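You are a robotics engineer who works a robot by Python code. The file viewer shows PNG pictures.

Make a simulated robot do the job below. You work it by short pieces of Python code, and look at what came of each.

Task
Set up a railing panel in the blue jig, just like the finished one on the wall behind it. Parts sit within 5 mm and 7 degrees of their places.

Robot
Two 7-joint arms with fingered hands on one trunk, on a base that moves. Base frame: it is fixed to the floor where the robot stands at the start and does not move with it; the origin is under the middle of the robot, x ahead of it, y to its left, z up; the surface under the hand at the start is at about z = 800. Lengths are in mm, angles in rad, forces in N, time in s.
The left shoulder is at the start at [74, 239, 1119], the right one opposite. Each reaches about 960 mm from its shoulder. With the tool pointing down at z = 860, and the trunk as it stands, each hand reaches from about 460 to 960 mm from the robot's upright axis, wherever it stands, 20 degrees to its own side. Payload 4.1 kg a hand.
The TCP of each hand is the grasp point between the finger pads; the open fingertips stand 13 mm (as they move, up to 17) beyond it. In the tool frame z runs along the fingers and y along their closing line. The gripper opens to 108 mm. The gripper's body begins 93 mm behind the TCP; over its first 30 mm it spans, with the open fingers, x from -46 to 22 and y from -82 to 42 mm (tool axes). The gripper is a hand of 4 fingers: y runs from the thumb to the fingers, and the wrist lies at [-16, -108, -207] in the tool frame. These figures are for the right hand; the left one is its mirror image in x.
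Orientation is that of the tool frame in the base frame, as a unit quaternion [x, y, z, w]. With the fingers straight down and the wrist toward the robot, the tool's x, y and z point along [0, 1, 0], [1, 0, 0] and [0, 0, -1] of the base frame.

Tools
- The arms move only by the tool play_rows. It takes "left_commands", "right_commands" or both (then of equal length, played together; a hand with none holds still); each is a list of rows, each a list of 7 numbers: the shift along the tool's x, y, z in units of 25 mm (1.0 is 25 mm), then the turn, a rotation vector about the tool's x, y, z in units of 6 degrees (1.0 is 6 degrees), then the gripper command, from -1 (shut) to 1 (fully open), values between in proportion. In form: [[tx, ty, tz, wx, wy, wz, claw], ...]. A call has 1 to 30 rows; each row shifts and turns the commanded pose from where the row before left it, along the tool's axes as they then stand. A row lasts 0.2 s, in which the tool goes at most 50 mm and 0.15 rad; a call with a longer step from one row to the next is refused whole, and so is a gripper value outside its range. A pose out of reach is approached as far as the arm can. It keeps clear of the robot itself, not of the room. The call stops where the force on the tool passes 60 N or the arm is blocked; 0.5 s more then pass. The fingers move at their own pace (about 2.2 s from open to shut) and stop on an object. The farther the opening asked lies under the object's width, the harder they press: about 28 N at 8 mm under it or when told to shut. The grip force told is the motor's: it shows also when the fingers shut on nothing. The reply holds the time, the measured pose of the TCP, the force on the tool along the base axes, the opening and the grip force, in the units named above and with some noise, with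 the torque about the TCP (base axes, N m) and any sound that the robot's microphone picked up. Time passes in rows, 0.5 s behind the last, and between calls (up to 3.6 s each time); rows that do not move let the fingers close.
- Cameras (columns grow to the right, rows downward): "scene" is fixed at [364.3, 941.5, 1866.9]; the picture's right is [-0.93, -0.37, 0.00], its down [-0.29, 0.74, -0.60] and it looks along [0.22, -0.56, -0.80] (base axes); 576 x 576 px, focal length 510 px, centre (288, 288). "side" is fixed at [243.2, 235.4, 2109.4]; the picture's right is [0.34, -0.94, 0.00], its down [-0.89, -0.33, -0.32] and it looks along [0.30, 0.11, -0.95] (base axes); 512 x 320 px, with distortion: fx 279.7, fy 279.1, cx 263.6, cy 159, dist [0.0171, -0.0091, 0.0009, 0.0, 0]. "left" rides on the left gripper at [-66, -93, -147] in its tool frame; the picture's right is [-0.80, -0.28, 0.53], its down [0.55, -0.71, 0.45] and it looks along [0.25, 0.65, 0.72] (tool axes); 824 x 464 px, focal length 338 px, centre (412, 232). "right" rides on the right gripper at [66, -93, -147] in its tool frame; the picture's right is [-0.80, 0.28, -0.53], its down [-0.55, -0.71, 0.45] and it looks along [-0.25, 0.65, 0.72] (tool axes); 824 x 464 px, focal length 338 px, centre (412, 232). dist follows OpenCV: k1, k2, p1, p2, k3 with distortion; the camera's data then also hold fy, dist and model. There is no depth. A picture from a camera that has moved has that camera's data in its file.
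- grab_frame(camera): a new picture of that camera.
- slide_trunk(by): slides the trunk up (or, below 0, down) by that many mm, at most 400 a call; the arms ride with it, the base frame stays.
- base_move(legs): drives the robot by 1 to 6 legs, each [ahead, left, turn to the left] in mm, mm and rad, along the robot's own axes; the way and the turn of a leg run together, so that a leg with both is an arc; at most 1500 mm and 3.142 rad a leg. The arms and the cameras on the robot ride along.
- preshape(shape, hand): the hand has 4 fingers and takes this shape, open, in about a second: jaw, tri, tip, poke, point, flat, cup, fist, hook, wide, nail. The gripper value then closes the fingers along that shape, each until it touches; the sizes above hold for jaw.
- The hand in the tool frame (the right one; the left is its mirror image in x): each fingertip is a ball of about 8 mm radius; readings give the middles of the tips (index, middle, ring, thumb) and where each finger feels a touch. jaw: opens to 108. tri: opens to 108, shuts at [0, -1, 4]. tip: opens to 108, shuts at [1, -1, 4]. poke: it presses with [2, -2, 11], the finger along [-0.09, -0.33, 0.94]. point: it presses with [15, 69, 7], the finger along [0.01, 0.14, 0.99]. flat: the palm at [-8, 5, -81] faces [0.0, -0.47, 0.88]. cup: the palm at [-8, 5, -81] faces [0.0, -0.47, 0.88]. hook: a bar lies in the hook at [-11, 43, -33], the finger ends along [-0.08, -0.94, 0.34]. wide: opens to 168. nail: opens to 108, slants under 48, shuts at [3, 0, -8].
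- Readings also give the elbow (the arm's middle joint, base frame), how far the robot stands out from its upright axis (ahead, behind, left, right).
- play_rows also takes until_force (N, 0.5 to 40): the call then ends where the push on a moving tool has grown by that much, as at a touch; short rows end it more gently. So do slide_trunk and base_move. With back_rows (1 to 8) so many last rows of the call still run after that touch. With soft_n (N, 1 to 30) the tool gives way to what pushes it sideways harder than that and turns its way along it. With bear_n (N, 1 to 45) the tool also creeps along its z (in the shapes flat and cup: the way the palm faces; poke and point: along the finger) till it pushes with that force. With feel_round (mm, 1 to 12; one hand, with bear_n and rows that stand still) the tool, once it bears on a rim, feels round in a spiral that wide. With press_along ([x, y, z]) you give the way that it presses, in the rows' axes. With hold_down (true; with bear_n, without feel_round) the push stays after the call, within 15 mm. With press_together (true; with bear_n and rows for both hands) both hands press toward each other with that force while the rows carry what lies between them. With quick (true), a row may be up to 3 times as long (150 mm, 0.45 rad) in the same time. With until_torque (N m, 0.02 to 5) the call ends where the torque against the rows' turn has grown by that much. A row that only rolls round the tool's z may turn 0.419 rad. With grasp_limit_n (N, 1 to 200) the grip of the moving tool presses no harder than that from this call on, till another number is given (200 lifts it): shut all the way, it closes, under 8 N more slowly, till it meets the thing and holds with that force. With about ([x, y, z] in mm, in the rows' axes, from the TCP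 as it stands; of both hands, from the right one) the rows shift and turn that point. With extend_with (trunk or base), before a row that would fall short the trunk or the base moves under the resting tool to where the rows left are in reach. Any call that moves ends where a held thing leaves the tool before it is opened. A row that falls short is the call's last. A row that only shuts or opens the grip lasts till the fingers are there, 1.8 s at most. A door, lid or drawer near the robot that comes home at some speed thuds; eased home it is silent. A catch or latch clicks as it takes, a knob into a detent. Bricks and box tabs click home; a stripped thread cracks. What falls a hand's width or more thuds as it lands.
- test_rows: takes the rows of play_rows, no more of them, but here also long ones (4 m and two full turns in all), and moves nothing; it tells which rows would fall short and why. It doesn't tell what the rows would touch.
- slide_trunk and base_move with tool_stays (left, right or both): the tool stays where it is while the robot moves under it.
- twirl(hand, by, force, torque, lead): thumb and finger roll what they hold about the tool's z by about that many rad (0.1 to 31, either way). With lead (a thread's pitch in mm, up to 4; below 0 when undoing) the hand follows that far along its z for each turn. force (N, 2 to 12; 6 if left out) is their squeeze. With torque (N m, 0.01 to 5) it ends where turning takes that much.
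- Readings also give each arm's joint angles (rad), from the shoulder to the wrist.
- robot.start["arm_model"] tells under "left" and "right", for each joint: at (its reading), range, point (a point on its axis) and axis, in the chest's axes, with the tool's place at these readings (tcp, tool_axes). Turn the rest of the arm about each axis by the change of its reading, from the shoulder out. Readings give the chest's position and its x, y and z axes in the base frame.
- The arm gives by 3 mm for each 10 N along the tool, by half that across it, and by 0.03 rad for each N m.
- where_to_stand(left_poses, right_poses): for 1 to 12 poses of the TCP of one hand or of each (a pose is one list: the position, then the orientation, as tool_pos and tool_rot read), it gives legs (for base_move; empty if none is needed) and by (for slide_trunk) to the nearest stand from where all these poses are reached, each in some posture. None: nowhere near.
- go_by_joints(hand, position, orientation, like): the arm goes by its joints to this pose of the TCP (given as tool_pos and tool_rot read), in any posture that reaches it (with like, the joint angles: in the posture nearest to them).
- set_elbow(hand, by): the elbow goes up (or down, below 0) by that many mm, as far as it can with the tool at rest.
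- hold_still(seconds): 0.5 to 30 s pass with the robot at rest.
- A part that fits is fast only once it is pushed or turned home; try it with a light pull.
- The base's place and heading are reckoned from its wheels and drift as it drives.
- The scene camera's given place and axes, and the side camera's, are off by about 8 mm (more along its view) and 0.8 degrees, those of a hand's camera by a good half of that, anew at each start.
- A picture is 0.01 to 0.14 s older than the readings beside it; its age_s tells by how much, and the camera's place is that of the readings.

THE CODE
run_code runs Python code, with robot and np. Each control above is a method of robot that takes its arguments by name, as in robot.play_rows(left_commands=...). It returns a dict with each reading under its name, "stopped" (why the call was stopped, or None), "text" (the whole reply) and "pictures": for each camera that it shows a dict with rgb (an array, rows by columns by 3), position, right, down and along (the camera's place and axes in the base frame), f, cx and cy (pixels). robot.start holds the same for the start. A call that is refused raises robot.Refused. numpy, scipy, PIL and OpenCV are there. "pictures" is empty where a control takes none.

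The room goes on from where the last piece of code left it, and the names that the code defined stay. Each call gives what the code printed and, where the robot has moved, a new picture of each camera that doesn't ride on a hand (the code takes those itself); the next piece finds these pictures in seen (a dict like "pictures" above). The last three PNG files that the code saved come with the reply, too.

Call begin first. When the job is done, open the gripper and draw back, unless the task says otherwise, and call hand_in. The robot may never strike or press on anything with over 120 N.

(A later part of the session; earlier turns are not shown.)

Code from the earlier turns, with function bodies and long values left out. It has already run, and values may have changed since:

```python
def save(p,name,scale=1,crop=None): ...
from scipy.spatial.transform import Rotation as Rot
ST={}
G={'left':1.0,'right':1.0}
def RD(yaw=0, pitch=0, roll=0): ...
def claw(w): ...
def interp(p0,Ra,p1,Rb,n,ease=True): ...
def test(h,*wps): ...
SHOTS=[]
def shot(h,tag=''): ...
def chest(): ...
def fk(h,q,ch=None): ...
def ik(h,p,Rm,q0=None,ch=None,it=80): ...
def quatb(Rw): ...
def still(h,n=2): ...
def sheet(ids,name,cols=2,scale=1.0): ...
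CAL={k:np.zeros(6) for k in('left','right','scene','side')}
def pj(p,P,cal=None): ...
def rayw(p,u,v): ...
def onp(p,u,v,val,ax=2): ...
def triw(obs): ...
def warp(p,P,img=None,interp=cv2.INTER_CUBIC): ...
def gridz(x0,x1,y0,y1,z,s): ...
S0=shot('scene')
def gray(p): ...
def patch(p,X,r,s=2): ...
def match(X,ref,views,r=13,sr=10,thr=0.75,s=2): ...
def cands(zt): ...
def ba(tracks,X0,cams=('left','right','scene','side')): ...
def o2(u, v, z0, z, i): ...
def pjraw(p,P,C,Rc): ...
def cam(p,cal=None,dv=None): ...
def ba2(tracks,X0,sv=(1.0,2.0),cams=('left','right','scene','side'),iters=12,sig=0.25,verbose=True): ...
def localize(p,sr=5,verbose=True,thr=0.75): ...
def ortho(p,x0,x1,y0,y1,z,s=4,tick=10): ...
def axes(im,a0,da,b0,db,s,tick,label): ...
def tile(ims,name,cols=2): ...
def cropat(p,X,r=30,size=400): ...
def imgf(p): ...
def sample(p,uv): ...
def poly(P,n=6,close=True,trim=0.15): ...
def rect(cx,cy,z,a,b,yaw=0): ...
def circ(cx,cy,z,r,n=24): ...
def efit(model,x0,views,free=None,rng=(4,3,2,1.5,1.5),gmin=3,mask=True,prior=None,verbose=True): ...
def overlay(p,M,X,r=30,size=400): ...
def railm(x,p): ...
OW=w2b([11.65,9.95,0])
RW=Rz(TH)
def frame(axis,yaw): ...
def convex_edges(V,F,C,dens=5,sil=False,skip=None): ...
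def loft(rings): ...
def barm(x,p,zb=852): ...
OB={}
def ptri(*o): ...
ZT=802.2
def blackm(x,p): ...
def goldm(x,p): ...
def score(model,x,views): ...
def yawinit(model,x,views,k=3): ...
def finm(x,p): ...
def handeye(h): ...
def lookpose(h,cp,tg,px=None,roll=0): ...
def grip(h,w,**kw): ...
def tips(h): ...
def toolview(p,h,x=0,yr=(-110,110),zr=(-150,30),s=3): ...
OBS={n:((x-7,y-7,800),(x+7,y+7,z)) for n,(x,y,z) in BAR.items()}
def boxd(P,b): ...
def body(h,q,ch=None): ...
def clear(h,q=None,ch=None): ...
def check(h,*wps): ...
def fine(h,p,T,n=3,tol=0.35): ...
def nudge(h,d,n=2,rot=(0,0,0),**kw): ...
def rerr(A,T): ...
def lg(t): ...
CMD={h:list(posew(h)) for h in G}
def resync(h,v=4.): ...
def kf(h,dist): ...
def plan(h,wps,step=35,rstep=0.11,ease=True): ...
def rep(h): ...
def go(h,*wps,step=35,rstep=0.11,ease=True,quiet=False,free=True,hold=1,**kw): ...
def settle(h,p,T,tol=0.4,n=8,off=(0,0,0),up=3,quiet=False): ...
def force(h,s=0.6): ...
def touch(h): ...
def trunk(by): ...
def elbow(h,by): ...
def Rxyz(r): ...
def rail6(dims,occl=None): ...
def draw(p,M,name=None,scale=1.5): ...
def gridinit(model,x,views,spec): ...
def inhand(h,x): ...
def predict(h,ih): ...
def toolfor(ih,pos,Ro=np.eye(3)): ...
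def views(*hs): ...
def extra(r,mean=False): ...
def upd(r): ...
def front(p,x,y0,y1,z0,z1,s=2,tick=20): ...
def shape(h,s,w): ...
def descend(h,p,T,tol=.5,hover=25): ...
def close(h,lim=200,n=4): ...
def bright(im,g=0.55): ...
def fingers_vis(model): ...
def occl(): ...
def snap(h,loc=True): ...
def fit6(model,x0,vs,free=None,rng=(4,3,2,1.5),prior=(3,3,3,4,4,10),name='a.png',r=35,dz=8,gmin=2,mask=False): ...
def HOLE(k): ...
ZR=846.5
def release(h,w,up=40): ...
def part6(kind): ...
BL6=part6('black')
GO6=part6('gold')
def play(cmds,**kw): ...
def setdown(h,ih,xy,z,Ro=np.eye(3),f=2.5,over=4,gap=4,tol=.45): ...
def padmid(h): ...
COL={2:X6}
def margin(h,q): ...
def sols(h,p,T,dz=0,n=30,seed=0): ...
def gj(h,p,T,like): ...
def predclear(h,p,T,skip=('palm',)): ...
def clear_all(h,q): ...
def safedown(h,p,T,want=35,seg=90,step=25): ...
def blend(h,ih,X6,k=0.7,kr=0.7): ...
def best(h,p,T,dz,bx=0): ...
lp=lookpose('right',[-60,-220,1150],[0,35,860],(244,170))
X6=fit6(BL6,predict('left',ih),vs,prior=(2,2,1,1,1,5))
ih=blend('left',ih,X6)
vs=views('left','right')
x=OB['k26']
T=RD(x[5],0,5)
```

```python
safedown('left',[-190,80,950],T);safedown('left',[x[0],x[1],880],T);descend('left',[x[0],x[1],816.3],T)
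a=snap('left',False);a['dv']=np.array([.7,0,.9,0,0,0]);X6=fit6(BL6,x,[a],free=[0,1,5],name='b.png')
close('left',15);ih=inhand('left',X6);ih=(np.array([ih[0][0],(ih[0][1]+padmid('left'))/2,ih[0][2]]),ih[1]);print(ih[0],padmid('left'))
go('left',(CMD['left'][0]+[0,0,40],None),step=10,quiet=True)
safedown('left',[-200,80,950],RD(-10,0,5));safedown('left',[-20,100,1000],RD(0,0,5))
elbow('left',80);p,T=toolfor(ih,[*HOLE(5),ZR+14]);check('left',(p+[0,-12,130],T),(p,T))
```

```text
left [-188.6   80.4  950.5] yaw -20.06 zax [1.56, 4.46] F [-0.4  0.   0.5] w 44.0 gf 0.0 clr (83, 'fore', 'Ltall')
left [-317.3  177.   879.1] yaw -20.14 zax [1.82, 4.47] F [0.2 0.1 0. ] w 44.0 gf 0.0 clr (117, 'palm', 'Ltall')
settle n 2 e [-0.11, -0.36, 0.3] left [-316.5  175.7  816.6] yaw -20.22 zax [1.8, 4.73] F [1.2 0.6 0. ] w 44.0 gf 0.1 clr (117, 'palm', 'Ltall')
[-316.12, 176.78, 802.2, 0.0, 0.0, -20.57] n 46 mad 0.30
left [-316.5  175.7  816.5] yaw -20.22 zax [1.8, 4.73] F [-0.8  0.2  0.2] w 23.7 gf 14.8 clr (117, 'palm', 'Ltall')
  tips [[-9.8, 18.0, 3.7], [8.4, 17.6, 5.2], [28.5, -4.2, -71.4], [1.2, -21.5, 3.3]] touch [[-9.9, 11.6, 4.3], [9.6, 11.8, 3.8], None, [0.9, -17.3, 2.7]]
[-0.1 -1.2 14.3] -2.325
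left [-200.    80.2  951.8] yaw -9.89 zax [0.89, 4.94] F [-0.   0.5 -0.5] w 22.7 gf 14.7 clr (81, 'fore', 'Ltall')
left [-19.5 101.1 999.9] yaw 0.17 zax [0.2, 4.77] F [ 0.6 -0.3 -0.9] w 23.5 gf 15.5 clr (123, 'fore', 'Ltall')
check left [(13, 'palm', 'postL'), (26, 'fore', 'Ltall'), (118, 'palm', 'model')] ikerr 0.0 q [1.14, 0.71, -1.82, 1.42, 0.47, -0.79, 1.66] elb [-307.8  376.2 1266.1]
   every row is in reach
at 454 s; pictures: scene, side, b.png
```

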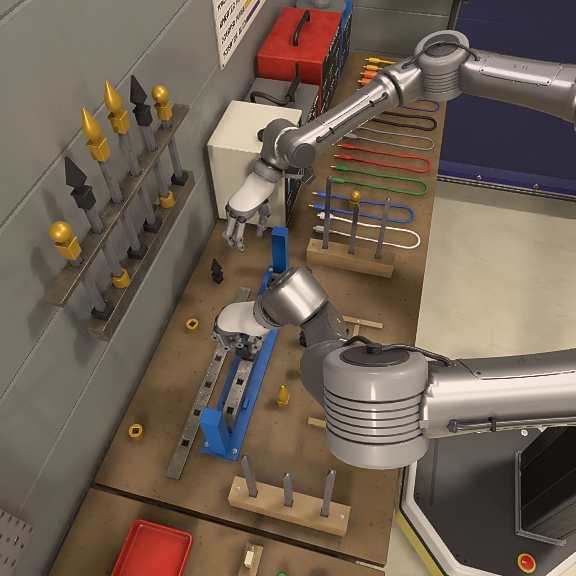

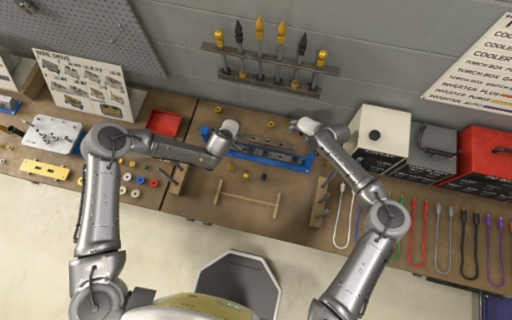

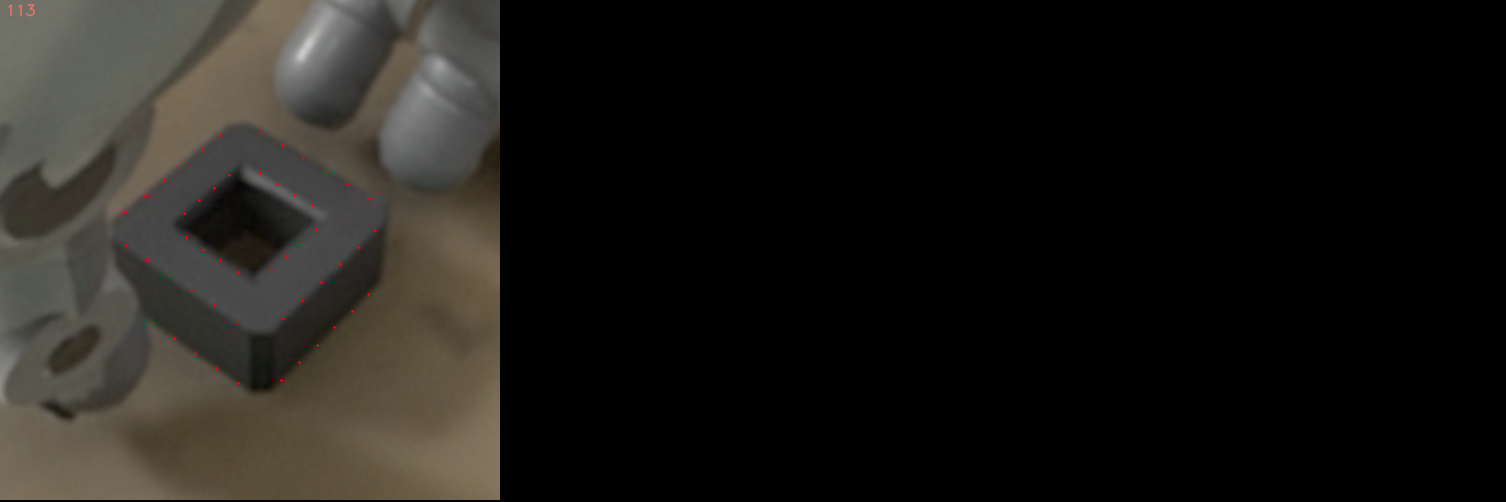

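```python
elbow('left',40)
safedown('left',p+[0,-14,130],T,want=30);safedown('left',p+[0,-6,0],T,want=30);print(clear('left'))
vs=views('left','right');X6=fit6(BL6,predict('left',ih),vs,prior=(2,2,1,1,1,5),name='b.png');print(predict('left',ih))
ih=blend('left',ih,X6);setdown('left',ih,HOLE(5),ZR,f=3.5);print(clear('left'));release('left',44,30)
go('left',(CMD['left'][0]+[0,-15,120],None),step=20,quiet=True)
go('left',([20,190,1060],RD(-10,-15)))
vs=views('left','right');COL[5]=fit6(BL6,[*HOLE(5),ZR,0,0,0],vs,free=[0,1,5]);print(COL[5][:2]-HOLE(5))
COL[3]=fit6(BL6,[*HOLE(3),ZR,0,0,0],vs,free=[0,1,5],name=None);print(COL[3][:2]-HOLE(3))
```

```text
left [   1.   157.7 1004.1] yaw 0.51 zax [-0.19, 5.36] F [-0.4 -0.3 -0.8] w 23.0 gf 14.5 clr (102, 'palm', 'postL')
left [ -1.2 168.7 873.8] yaw -0.06 zax [-0.19, 4.88] F [-0.5  0.4  0. ] w 23.1 gf 14.9 clr (19, 'palm', 'postL')
[(19, 'palm', 'postL'), (51, 'wrist', 'postL'), (59, 'fore', 'Ltall')]
loc 114 left 12 med 0.16 dv [-0.6  0.1  0.9 -0.2 -0.7  1.6]
loc 115 right 37 med 0.16 dv [ 1.5  1.5  0.7 -0.1 -1.4 -0.8]
[-5.01, 167.38, 860.27, -0.7, 1.1, -0.02] n 70 mad 0.22
[ -2.5 169.8 859.5  -0.2   0.3  -0.4]
  >> stopped in row 7 (left hand): the force on the tool changed by as much as was asked; the commanded pose now lies on the row's line, as far along as the tool got
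  tries 1 part [ -0.4 174.1 848.4  -0.   -0.1   0.1] F [-0.1 -0.1 -0.5]
[(12, 'palm', 'postL'), (39, 'wrist', 'postL'), (47, 'fore', 'Ltall')]
left [  18.9  189.7 1059. ] yaw -10.16 zax [-14.8, 2.61] F [ 0.3 -0.6  0.1] w 43.6 gf 0.0 clr (74, 'palm', 'model')
loc 116 left 28 med 0.15 dv [ 0.4  0.3  0.2 -0.3 -0.4 -0. ]
loc 117 right 39 med 0.15 dv [ 1.5  1.2  0.9 -0.2 -1.1 -0.8]
[0.05, 174.84, 846.5, 0.0, 0.0, -0.61] n 90 mad 0.31
[0.4 0.3]
[-0.56, 36.3, 846.5, 0.0, 0.0, -0.91] n 85 mad 0.24
[-0.4  1.4]
at 474 s; pictures: scene, side, b.png, a.png
```

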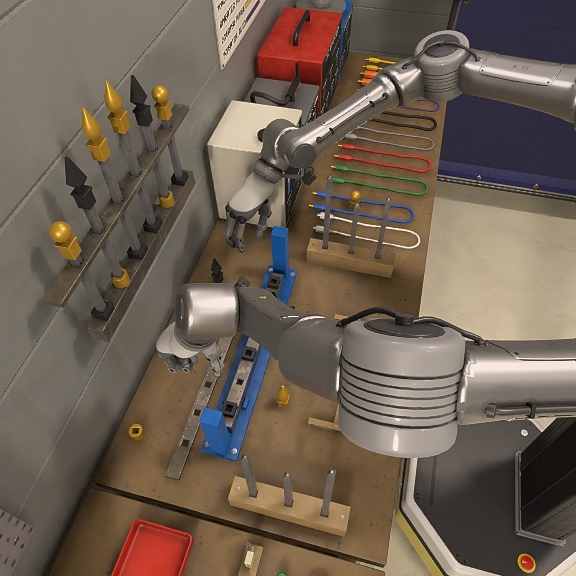

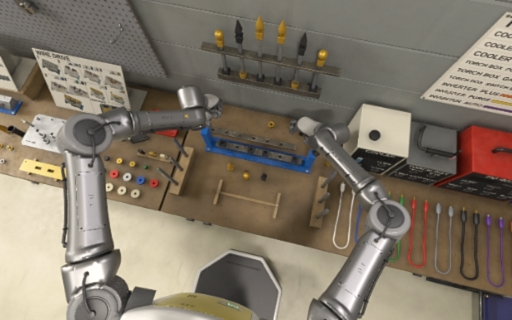

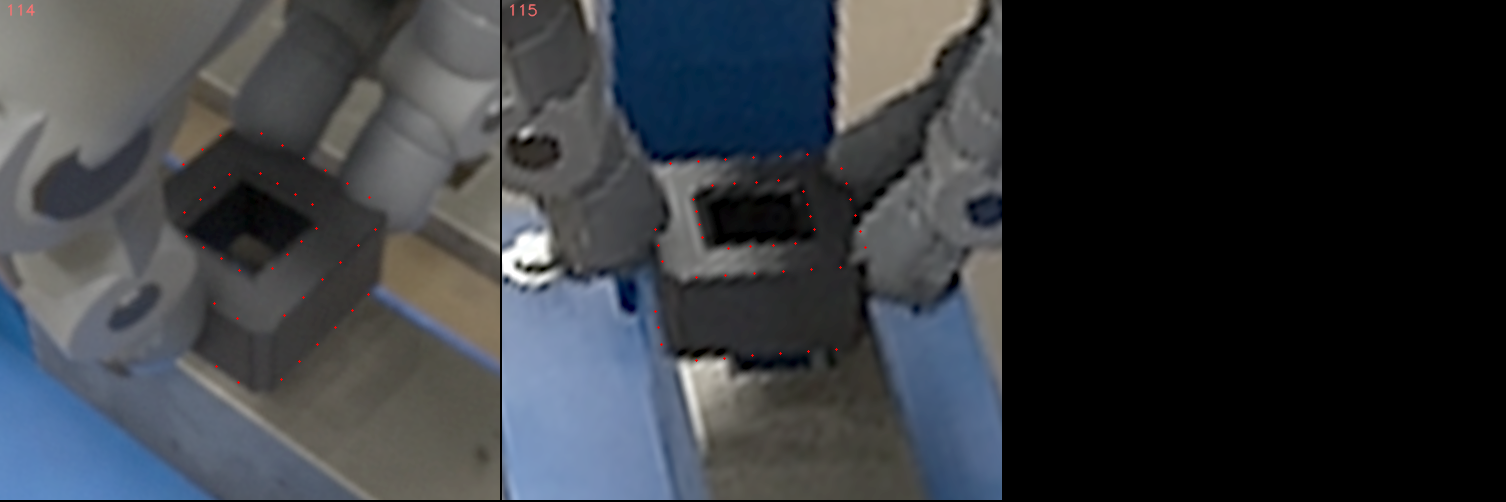

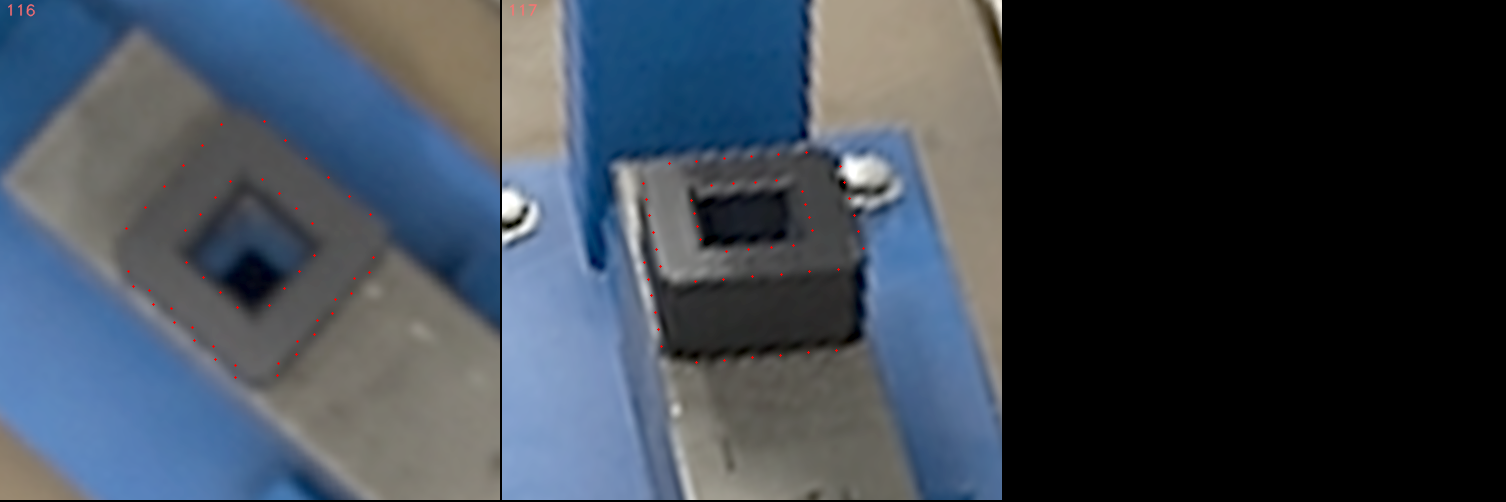

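```python
OBS['wall']=((233,-2000,0),(400,2000,3000));OBS['model']=((176,-255,1108),(240,255,1470))
def best(h,p,T,dz,bx=0,by=0):
    c,C=chest();ch=(c+[bx,by,dz],C);out=[]
    for q0 in([1.2,.5,-1.5,.9,.5,-1,1.5],[1.5,.6,-2,1.1,.8,-1,1.8],[1.3,.5,-1.3,.9,1.5,-1,0]):
        q,e1,e2,pts=ik(h,p,T,q0,ch,it=22)
        if e1<1:
            o=[]
            for k,(P,r) in body(h,q,ch).items():
                for n,b in OBS.items(): o.append((round(float(boxd(P,b).min()-r)),k,n))
            out.append((min(x for x in o if x[1]!='palm'),min(x for x in o if x[1]=='palm'),np.round(q,2).tolist()))
    return max(out) if out else None
for nm,h,yaw,pit,rol,bys in(('c2','right',-21,0,0,(0,100,200)),('c2','right',0,0,0,(0,100,200)),('c2','left',-21,0,0,(0,-100)),('c1','left',-74,0,20,(0,100)),('c1','left',-50,5,12,(0,100)),('c1','left',60,0,-10,(0,100)),('c1','right',90,0,-25,(200,350)),('c1','right',55,5,-12,(200,350))):
    for by in bys:
        for dz in(-40,-110):
            print(nm,h,(yaw,pit,rol),'by',by,'dz',dz,best(h,[*OB[nm][:2],819],RD(yaw,pit,rol),dz,80,by))
```

```text
c2 right (-21, 0, 0) by 0 dz -40 None
c2 right (-21, 0, 0) by 0 dz -110 ((87, 'fore', 'model'), (25, 'palm', 'wall'), [1.32, 0.12, -1.77, 0.75, 0.94, -0.97, 1.68])
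c2 right (-21, 0, 0) by 100 dz -40 ((87, 'fore', 'model'), (25, 'palm', 'wall'), [1.19, 0.24, -1.81, 0.75, 0.84, -0.82, 1.69])
c2 right (-21, 0, 0) by 100 dz -110 ((87, 'fore', 'model'), (25, 'palm', 'wall'), [1.3, 0.38, -1.78, 1.03, 0.85, -0.95, 1.74])
c2 right (-21, 0, 0) by 200 dz -40 ((87, 'fore', 'model'), (25, 'palm', 'wall'), [1.16, 0.45, -1.81, 0.91, 0.78, -0.75, 1.7])
c2 right (-21, 0, 0) by 200 dz -110 ((87, 'fore', 'model'), (25, 'palm', 'wall'), [1.27, 0.58, -1.79, 1.15, 0.81, -0.86, 1.72])
c2 right (0, 0, 0) by 0 dz -40 ((86, 'wrist', 'wall'), (20, 'palm', 'wall'), [1.21, 0.05, -1.87, 0.53, 1.01, -0.59, 1.31])
c2 right (0, 0, 0) by 0 dz -110 ((64, 'upper', 'Rtall'), (20, 'palm', 'wall'), [1.33, 0.24, -1.82, 0.91, 0.91, -0.74, 1.46])
c2 right (0, 0, 0) by 100 dz -40 ((86, 'wrist', 'wall'), (20, 'palm', 'wall'), [1.2, 0.34, -1.87, 0.86, 0.83, -0.57, 1.46])
c2 right (0, 0, 0) by 100 dz -110 ((80, 'fore', 'Rtall'), (20, 'palm', 'wall'), [1.31, 0.47, -1.84, 1.1, 0.83, -0.68, 1.49])
c2 right (0, 0, 0) by 200 dz -40 ((86, 'wrist', 'wall'), (20, 'palm', 'wall'), [1.18, 0.52, -1.9, 0.95, 0.8, -0.46, 1.44])
c2 right (0, 0, 0) by 200 dz -110 ((86, 'wrist', 'wall'), (20, 'palm', 'wall'), [1.29, 0.64, -1.87, 1.17, 0.82, -0.57, 1.45])
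c2 left (-21, 0, 0) by 0 dz -40 ((76, 'wrist', 'wall'), (17, 'palm', 'wall'), [1.26, 0.1, -2.01, 0.58, 1.39, -0.34, 0.81])
c2 left (-21, 0, 0) by 0 dz -110 ((76, 'wrist', 'wall'), (17, 'palm', 'wall'), [1.38, 0.29, -1.94, 0.93, 1.11, -0.44, 1.09])
c2 left (-21, 0, 0) by -100 dz -40 ((76, 'wrist', 'wall'), (17, 'palm', 'wall'), [1.29, 0.34, -2.14, 0.84, 1.14, -0.2, 1.11])
c2 left (-21, 0, 0) by -100 dz -110 ((76, 'wrist', 'wall'), (17, 'palm', 'wall'), [1.38, 0.49, -2.02, 1.08, 1.04, -0.33, 1.15])
c1 left (-74, 0, 20) by 0 dz -40 None
c1 left (-74, 0, 20) by 0 dz -110 ((-3, 'fore', 'Lmid'), (29, 'palm', 'wall'), [1.25, 0.58, -2.35, 0.52, 0.49, 0.71, 0.89])
c1 left (-74, 0, 20) by 100 dz -40 None
c1 left (-74, 0, 20) by 100 dz -110 ((33, 'fore', 'Lmid'), (29, 'palm', 'wall'), [1.36, 0.51, -2.38, 0.73, 0.57, 0.5, 0.87])
c1 left (-50, 5, 12) by 0 dz -40 ((-9, 'fore', 'Lmid'), (17, 'palm', 'wall'), [1.03, 0.41, -0.87, 0.38, 1.75, -0.65, -1.23])
c1 left (-50, 5, 12) by 0 dz -110 ((1, 'cam', 'postL'), (17, 'palm', 'wall'), [1.34, 0.65, -2.36, 0.84, 0.8, 0.38, 0.97])
c1 left (-50, 5, 12) by 100 dz -40 ((1, 'cam', 'postL'), (17, 'palm', 'wall'), [1.21, 0.4, -2.34, 0.59, 0.77, 0.32, 1.06])
c1 left (-50, 5, 12) by 100 dz -110 ((1, 'cam', 'postL'), (17, 'palm', 'wall'), [1.39, 0.56, -2.28, 0.98, 0.96, 0.16, 0.82])
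c1 left (60, 0, -10) by 0 dz -40 ((22, 'fore', 'postL'), (31, 'palm', 'wall'), [1.11, 0.37, -1.72, 0.63, 0.89, -0.93, 2.09])
c1 left (60, 0, -10) by 0 dz -110 ((1, 'fore', 'Lmid'), (31, 'palm', 'wall'), [1.21, 0.55, -1.7, 0.97, 0.87, -1.08, 2.17])
c1 left (60, 0, -10) by 100 dz -40 ((21, 'fore', 'postL'), (31, 'palm', 'wall'), [1.15, 0.1, -1.84, 0.34, 1.07, -0.93, 2.05])
c1 left (60, 0, -10) by 100 dz -110 ((-15, 'fore', 'Lmid'), (31, 'palm', 'wall'), [1.25, 0.37, -1.69, 0.87, 0.9, -1.16, 2.21])
c1 right (90, 0, -25) by 200 dz -40 None
c1 right (90, 0, -25) by 200 dz -110 None
c1 right (90, 0, -25) by 350 dz -40 None
c1 right (90, 0, -25) by 350 dz -110 ((45, 'wrist', 'wall'), (34, 'palm', 'wall'), [1.29, 0.3, -2.28, 0.43, 0.35, 0.67, 0.87])
c1 right (55, 5, -12) by 200 dz -40 None
c1 right (55, 5, -12) by 200 dz -110 None
c1 right (55, 5, -12) by 350 dz -40 ((-11, 'cam', 'postL'), (17, 'palm', 'wall'), [1.12, 0.15, -1.14, 0.4, 1.62, -0.5, -0.86])
c1 right (55, 5, -12) by 350 dz -110 ((-11, 'cam', 'postL'), (17, 'palm', 'wall'), [1.46, 0.34, -2.41, 0.89, 1.11, 0.18, 0.85])
at 474 s; pictures: none, as the robot has not moved
```

```python
for by in(0,-80):
  for yaw,pit,rol in((45,6,-8),(60,0,-10),(75,0,-14),(90,0,-20)):
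    for dz in(-20,-70):
        print((yaw,pit,rol),'by',by,'dz',dz,best('left',[*OB['c1'][:2],821],RD(yaw,pit,rol),dz,85,by))
print(best('right',[*OB['c2'][:2],820],RD(-10,3),-110,85,-80),best('left',[*OB['c2'][:2],820],RD(-10,3),-70,85,-80))
print(best('right',[*OB['sp1'][:2],820],RD(-18.5),-70,85,0),best('right',[*OB['sp1'][:2],820],RD(-18.5),-70,85,-80))
# where is the wall itself
print(triw([(91,850/1.5,8/1.5),(92,0,0)]) if 0 else '')
tile([ortho(SHOTS[i],150,300,-150,350,ZT,3,20) for i in(88,89,116,106)],'a.png',1)
```

```text
(45, 6, -8) by 0 dz -20 ((5, 'fore', 'postL'), (29, 'palm', 'wall'), [1.06, 0.44, -1.76, 0.75, 0.64, -0.82, 2.09])
(45, 6, -8) by 0 dz -70 ((-6, 'fore', 'Lmid'), (29, 'palm', 'wall'), [1.13, 0.56, -1.74, 0.98, 0.64, -0.93, 2.11])
(60, 0, -10) by 0 dz -20 ((24, 'fore', 'postL'), (31, 'palm', 'wall'), [1.09, 0.33, -1.73, 0.56, 0.9, -0.89, 2.08])
(60, 0, -10) by 0 dz -70 ((14, 'fore', 'Lmid'), (31, 'palm', 'wall'), [1.16, 0.49, -1.7, 0.86, 0.85, -1.02, 2.17])
(75, 0, -14) by 0 dz -20 None
(75, 0, -14) by 0 dz -70 ((14, 'cam', 'wall'), (42, 'palm', 'wall'), [1.15, 0.42, -1.67, 0.76, 0.87, -1.13, 2.36])
(90, 0, -20) by 0 dz -20 None
(90, 0, -20) by 0 dz -70 ((6, 'cam', 'wall'), (50, 'palm', 'wall'), [1.14, 0.32, -1.64, 0.61, 0.87, -1.22, 2.57])
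(45, 6, -8) by -80 dz -20 ((6, 'fore', 'postL'), (29, 'palm', 'wall'), [1.03, 0.53, -1.76, 0.71, 0.66, -0.7, 2.03])
(45, 6, -8) by -80 dz -70 ((4, 'fore', 'postL'), (29, 'palm', 'wall'), [1.1, 0.66, -1.75, 0.95, 0.65, -0.81, 2.06])
(60, 0, -10) by -80 dz -20 ((26, 'fore', 'postL'), (31, 'palm', 'wall'), [1.06, 0.41, -1.73, 0.51, 0.95, -0.78, 1.98])
(60, 0, -10) by -80 dz -70 ((24, 'fore', 'postL'), (31, 'palm', 'wall'), [1.13, 0.59, -1.71, 0.84, 0.87, -0.92, 2.09])
(75, 0, -14) by -80 dz -20 None
(75, 0, -14) by -80 dz -70 ((14, 'cam', 'wall'), (42, 'palm', 'wall'), [1.12, 0.53, -1.67, 0.76, 0.88, -1.04, 2.3])
(90, 0, -20) by -80 dz -20 None
(90, 0, -20) by -80 dz -70 ((6, 'cam', 'wall'), (50, 'palm', 'wall'), [1.11, 0.44, -1.63, 0.65, 0.87, -1.14, 2.52])
((61, 'upper', 'Rmid'), (28, 'palm', 'wall'), [1.32, -0.05, -1.81, 0.56, 0.94, -0.85, 1.54]) ((91, 'wrist', 'wall'), (24, 'palm', 'wall'), [1.25, 0.42, -1.89, 1.02, 0.69, -0.5, 1.49])
((-16, 'fore', 'Rtall'), (34, 'palm', 'wall'), [1.22, 0.49, -1.8, 1.09, 0.74, -0.85, 1.76]) ((-27, 'fore', 'Rtall'), (34, 'palm', 'wall'), [1.24, 0.32, -1.79, 0.98, 0.79, -0.91, 1.75])
at 474 s; pictures: a.png
```

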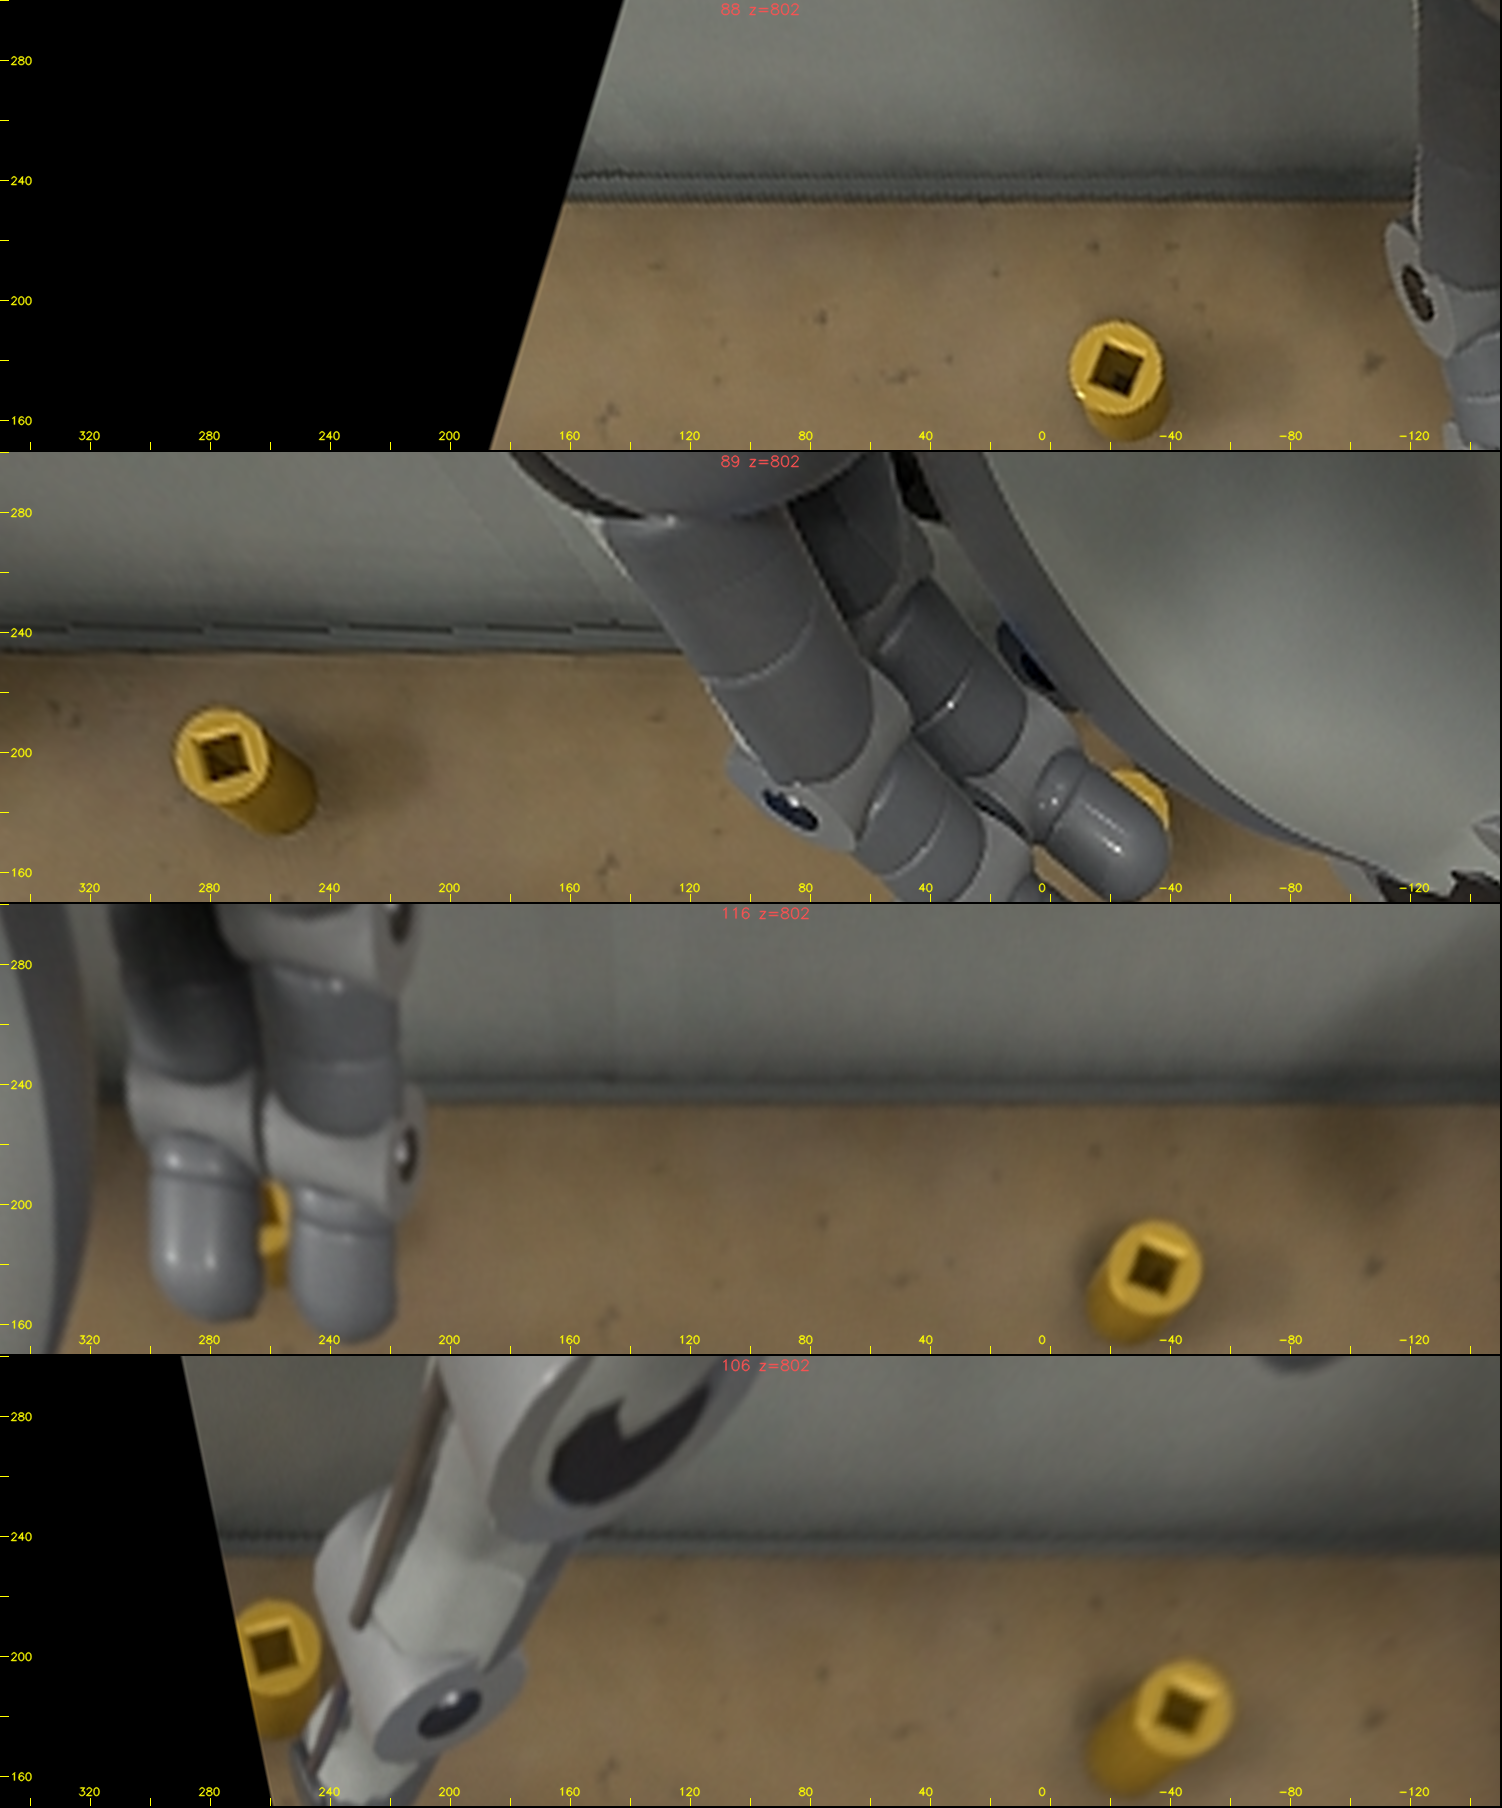

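```python
for p in SHOTS: p.setdefault('W',(RW.copy(),OW.copy()))
def cam(p,cal=None,dv=None):
    cal=CAL[p['cam']] if cal is None else cal
    dv=p.get('dv',np.zeros(6)) if dv is None else dv
    if '_R' not in p:
        U,_,Vt=np.linalg.svd(np.c_[p['right'],p['down'],p['along']]);p['_R']=U@Vt
    if 'W' not in p: p['W']=(RW.copy(),OW.copy()) if p['cam'] in G else S0['W']
    A,O=p['W'];Rc=A.T@p['_R'];C=(p['position']-O)@A+Rc@cal[:3];Rc=Rc@Rot.from_rotvec(cal[3:6]/1000).as_matrix()
    if dv.any():
        t=(p['tcp'][0]-O)@A if 'tcp' in p else C;Q=Rot.from_rotvec(dv[3:]/1000).as_matrix()
        C=t+Q@(C-t)+dv[:3];Rc=Q@Rc
    return C,Rc
_shot=shot
def shot(h,tag=''):
    p=_shot(h,tag);cam(p);return p
go('left',([-110,150,1150],RD(-25,-15)));go('right',([-110,-150,1150],RD(25,-15)))
before=views('left','right')
r=upd(robot.base_move(legs=[[85,0,0]]));print(r['stopped'],r['robot x, y, heading']);extra(r)
upd(robot.hold_still(seconds=1.5));[resync(h) for h in G];rep('left');rep('right')
after=[snap(h,False) for h in G]
for p in after: localize(p,sr=10)
```

```text
left [-110.2  149.2 1150.5] yaw -25.10 zax [-13.19, 6.19] F [-1.7 -0.1  0.6] w 43.6 gf 0.1 clr (203, 'palm', 'Ltall')
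right [-109.5 -149.3 1148.7] yaw 24.75 zax [-13.44, -6.11] F [-0.4 -0.1  0. ] w 44.7 gf 0.1 clr (163, 'cam', 'leftcam')
loc 118 left 62 med 0.23 dv [ 0.6  0.2  0.9 -0.1  0.  -2.2]
loc 119 right 73 med 0.13 dv [ 0.1  0.5 -0.1 -0.3 -0.4 -0.1]
None [40.7, 305.9, 0.12]
left [ -26.5  149.7 1150.4] yaw -25.10 zax [-13.34, 6.23] F [ 0.  -0.5 -0.2] w 43.6 gf 0.1 clr (133, 'palm', 'model')
right [ -27.7 -150.3 1149.8] yaw 24.91 zax [-13.42, -6.12] F [ 0.3 -0.2  0.7] w 44.7 gf 0.0 clr (134, 'palm', 'model')
loc 120 left 52 med 0.20 dv [-0.1  0.4 -0.7 -1.5  0.9  1. ]
loc 121 right 52 med 0.18 dv [-1.1 -0.3 -0.4  0.2  1.5 -0.2]
at 482 s; pictures: scene, side
```

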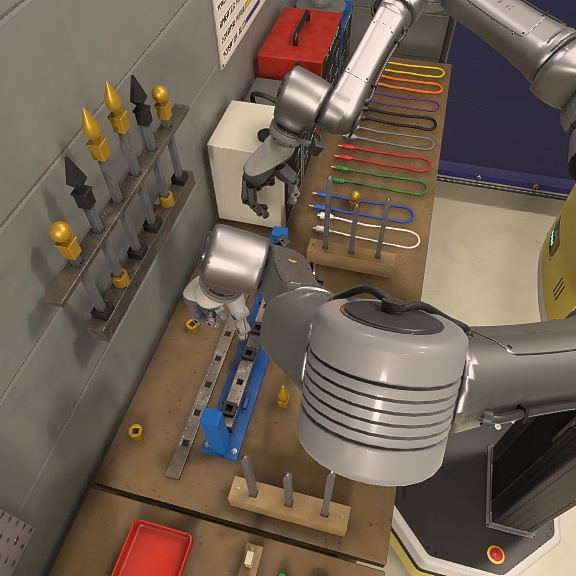

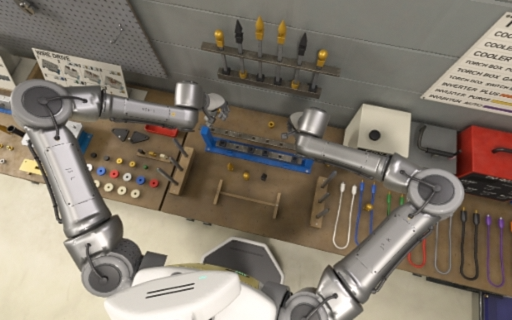

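```python
go('right',([-60,-220,1200],RD(35,-10)));v1=views('right')
go('left',([-20,100,1100],RD(-15,-20)));v2=views('left')
print(np.mean([p['dv'] for p in after+v1+v2],0))
for n,ids in(('c1',[0,1,7,8,9,10,89,20]),('c2',[0,5,6,10,87,88,97,99,98,116])):
    x=OB[n];OB[n+'6']=fit6(GO6,[x[0],x[1],ZT,0,0,x[3]],[SHOTS[i] for i in ids],free=[0,1,5],name=None,mask=True)
trunk(-30)
x=OB['c16'];T=RD(60,0,-10)
wps=[([20,120,1060],RD(30,0,-5)),([90,200,960],T),([165,245,865],T),([x[0],x[1],850],T),([x[0],x[1],821],T)]
check('left',*wps)
```

```text
right [ -58.1 -219.3 1199.1] yaw 34.66 zax [-7.84, -5.94] F [-0.5  0.3  0.4] w 44.7 gf 0.1 clr (173, 'palm', 'model')
loc 122 right 75 med 0.16 dv [ 0.3  1.1  0.6  2.3 -0.8  1.9]
left [ -19.1   98.6 1098.8] yaw -15.10 zax [-18.91, 5.21] F [-0.9  0.2 -0.7] w 43.6 gf 0.1 clr (119, 'palm', 'model')
loc 123 left 40 med 0.27 dv [ 0.1  2.1 -0.7  0.4 -0.4  1.6]
[-0.2  0.8 -0.3  0.3  0.3  1.1]
[186.0, 258.28, 802.2, 0.0, 0.0, -73.95] n 447 mad 0.11
[166.91, -25.91, 802.2, 0.0, 0.0, -21.07] n 554 mad 0.20
trunk [-844.0, 96.0] None
check left [(23, 'fore', 'postL'), (29, 'cam', 'wall'), (30, 'palm', 'wall'), (35, 'wrist', 'postL')] ikerr 0.0 q [1.07, 0.32, -1.6, 0.52, 0.82, -0.92, 2.02] elb [-220.1  241.8 1164.6]
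   every row is in reach
at 486 s; pictures: scene, side
```

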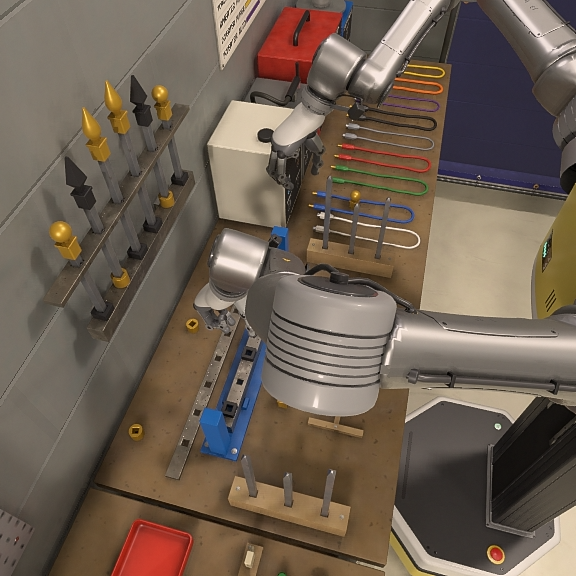

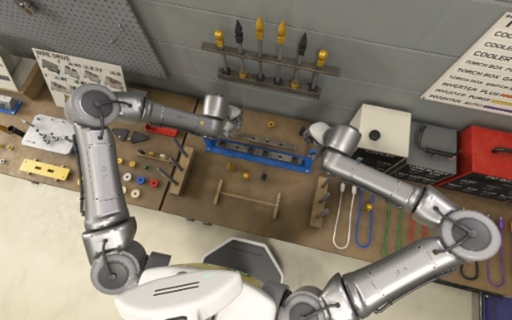

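```python
go('left',wps[0]);safedown('left',*wps[1],want=20);safedown('left',*wps[2],want=20,step=15);print(clear('left'))
go('left',wps[3],step=8,until_force=4);print(clear('left'),ST['left_joint angles'])
a=snap('left');save(a,'a.png',1.5);c=shot('scene');save(c,'b.png',4,(90,300,330,480))
```

```text
left [  20.2  119.3 1059.8] yaw 30.17 zax [2.57, -4.43] F [-0.7 -0.1  0.9] w 43.6 gf 0.0 clr (125, 'palm', 'model')
left [ 89.8 199.8 960.4] yaw 60.28 zax [8.68, -4.67] F [-0.4 -1.1 -0.8] w 43.6 gf 0.0 clr (53, 'palm', 'postL')
left [165.4 245.4 864. ] yaw 60.27 zax [8.64, -4.78] F [-0.6  0.5  0.1] w 43.6 gf 0.0 clr (34, 'wrist', 'postL')
[(34, 'wrist', 'postL'), (39, 'cam', 'model'), (52, 'palm', 'postL')]
left [185.6 259.2 851. ] yaw 59.80 zax [8.44, -4.99] F [-0.6 -0.9 -0.6] w 43.6 gf 0.0 clr (33, 'cam', 'wall')
[(33, 'cam', 'wall'), (34, 'palm', 'wall'), (42, 'wrist', 'postL')] [1.285, 0.468, -2.065, 0.887, 1.087, -0.88, 2.295]
localize: few 1
at 498 s; pictures: scene, side, a.png, b.png
```

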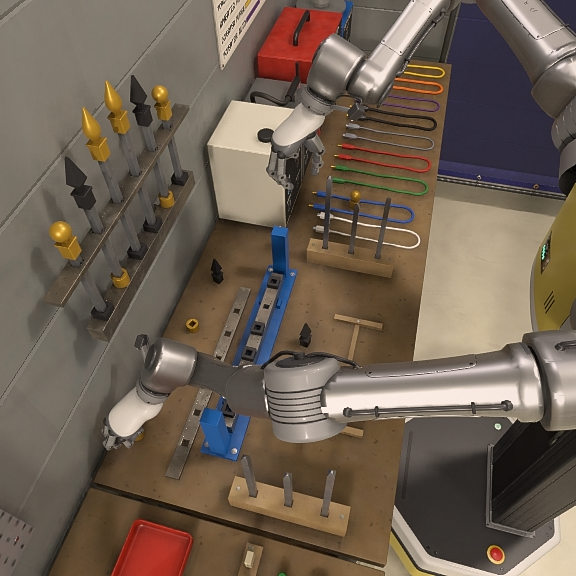

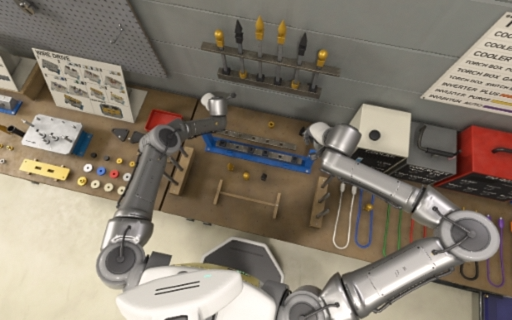

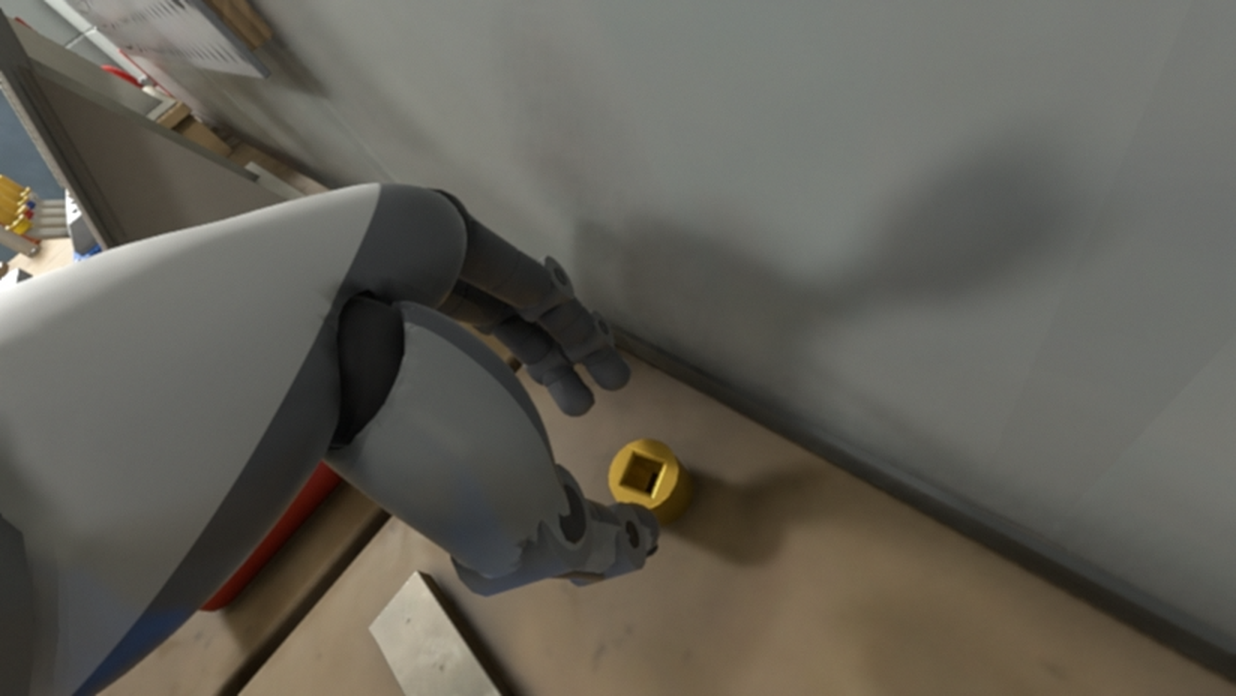

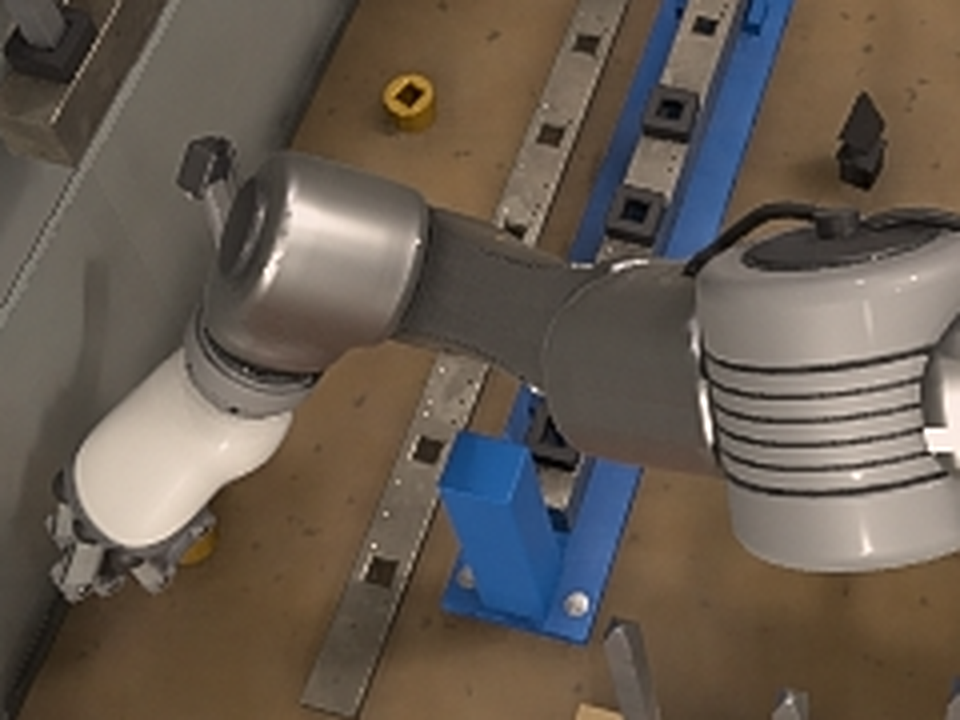

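```python
X6=fit6(GO6,x,[a],free=[0,1,5],name=None)
pc=(X6[:2]+x[:2])/2
descend('left',[pc[0]-0.6,pc[1]+0.3,820.5],T,hover=18);print(clear('left'))
close('left',15);a=snap('left',False);X6=fit6(GO6,X6,[a],free=[0,1,5]);ih=inhand('left',X6);print(ih[0],padmid('left'))
```

```text
[186.48, 254.79, 802.2, 0.0, 0.0, -75.15] n 43 mad 0.17
settle n 4 e [0.35, -0.18, -0.2] left [186.  256.7 820.3] yaw 59.94 zax [8.56, -4.66] F [ 0.4  1.3 -0.4] w 43.6 gf 0.1 clr (31, 'fore', 'postL')
[(31, 'fore', 'postL'), (32, 'wrist', 'postL'), (34, 'cam', 'wall')]
left [186.  257.  820.4] yaw 59.94 zax [8.56, -4.66] F [ 0.6 -0.1  0.2] w 19.6 gf 15.1 clr (31, 'fore', 'postL')
  tips [[-9.9, 16.1, 4.7], [10.4, 15.3, 3.9], [28.0, -3.9, -70.7], [0.5, -21.2, 3.2]] touch [[-5.9, 11.8, 3.7], [6.8, 10.2, 5.2], None, [0.0, -16.3, 2.6]]
[185.68, 255.76, 802.2, 0.0, 0.0, -73.81] n 35 mad 0.15
[ 2.8 -1.3 18. ] -2.6999999999999997
at 509 s; pictures: scene, side, a.png
```

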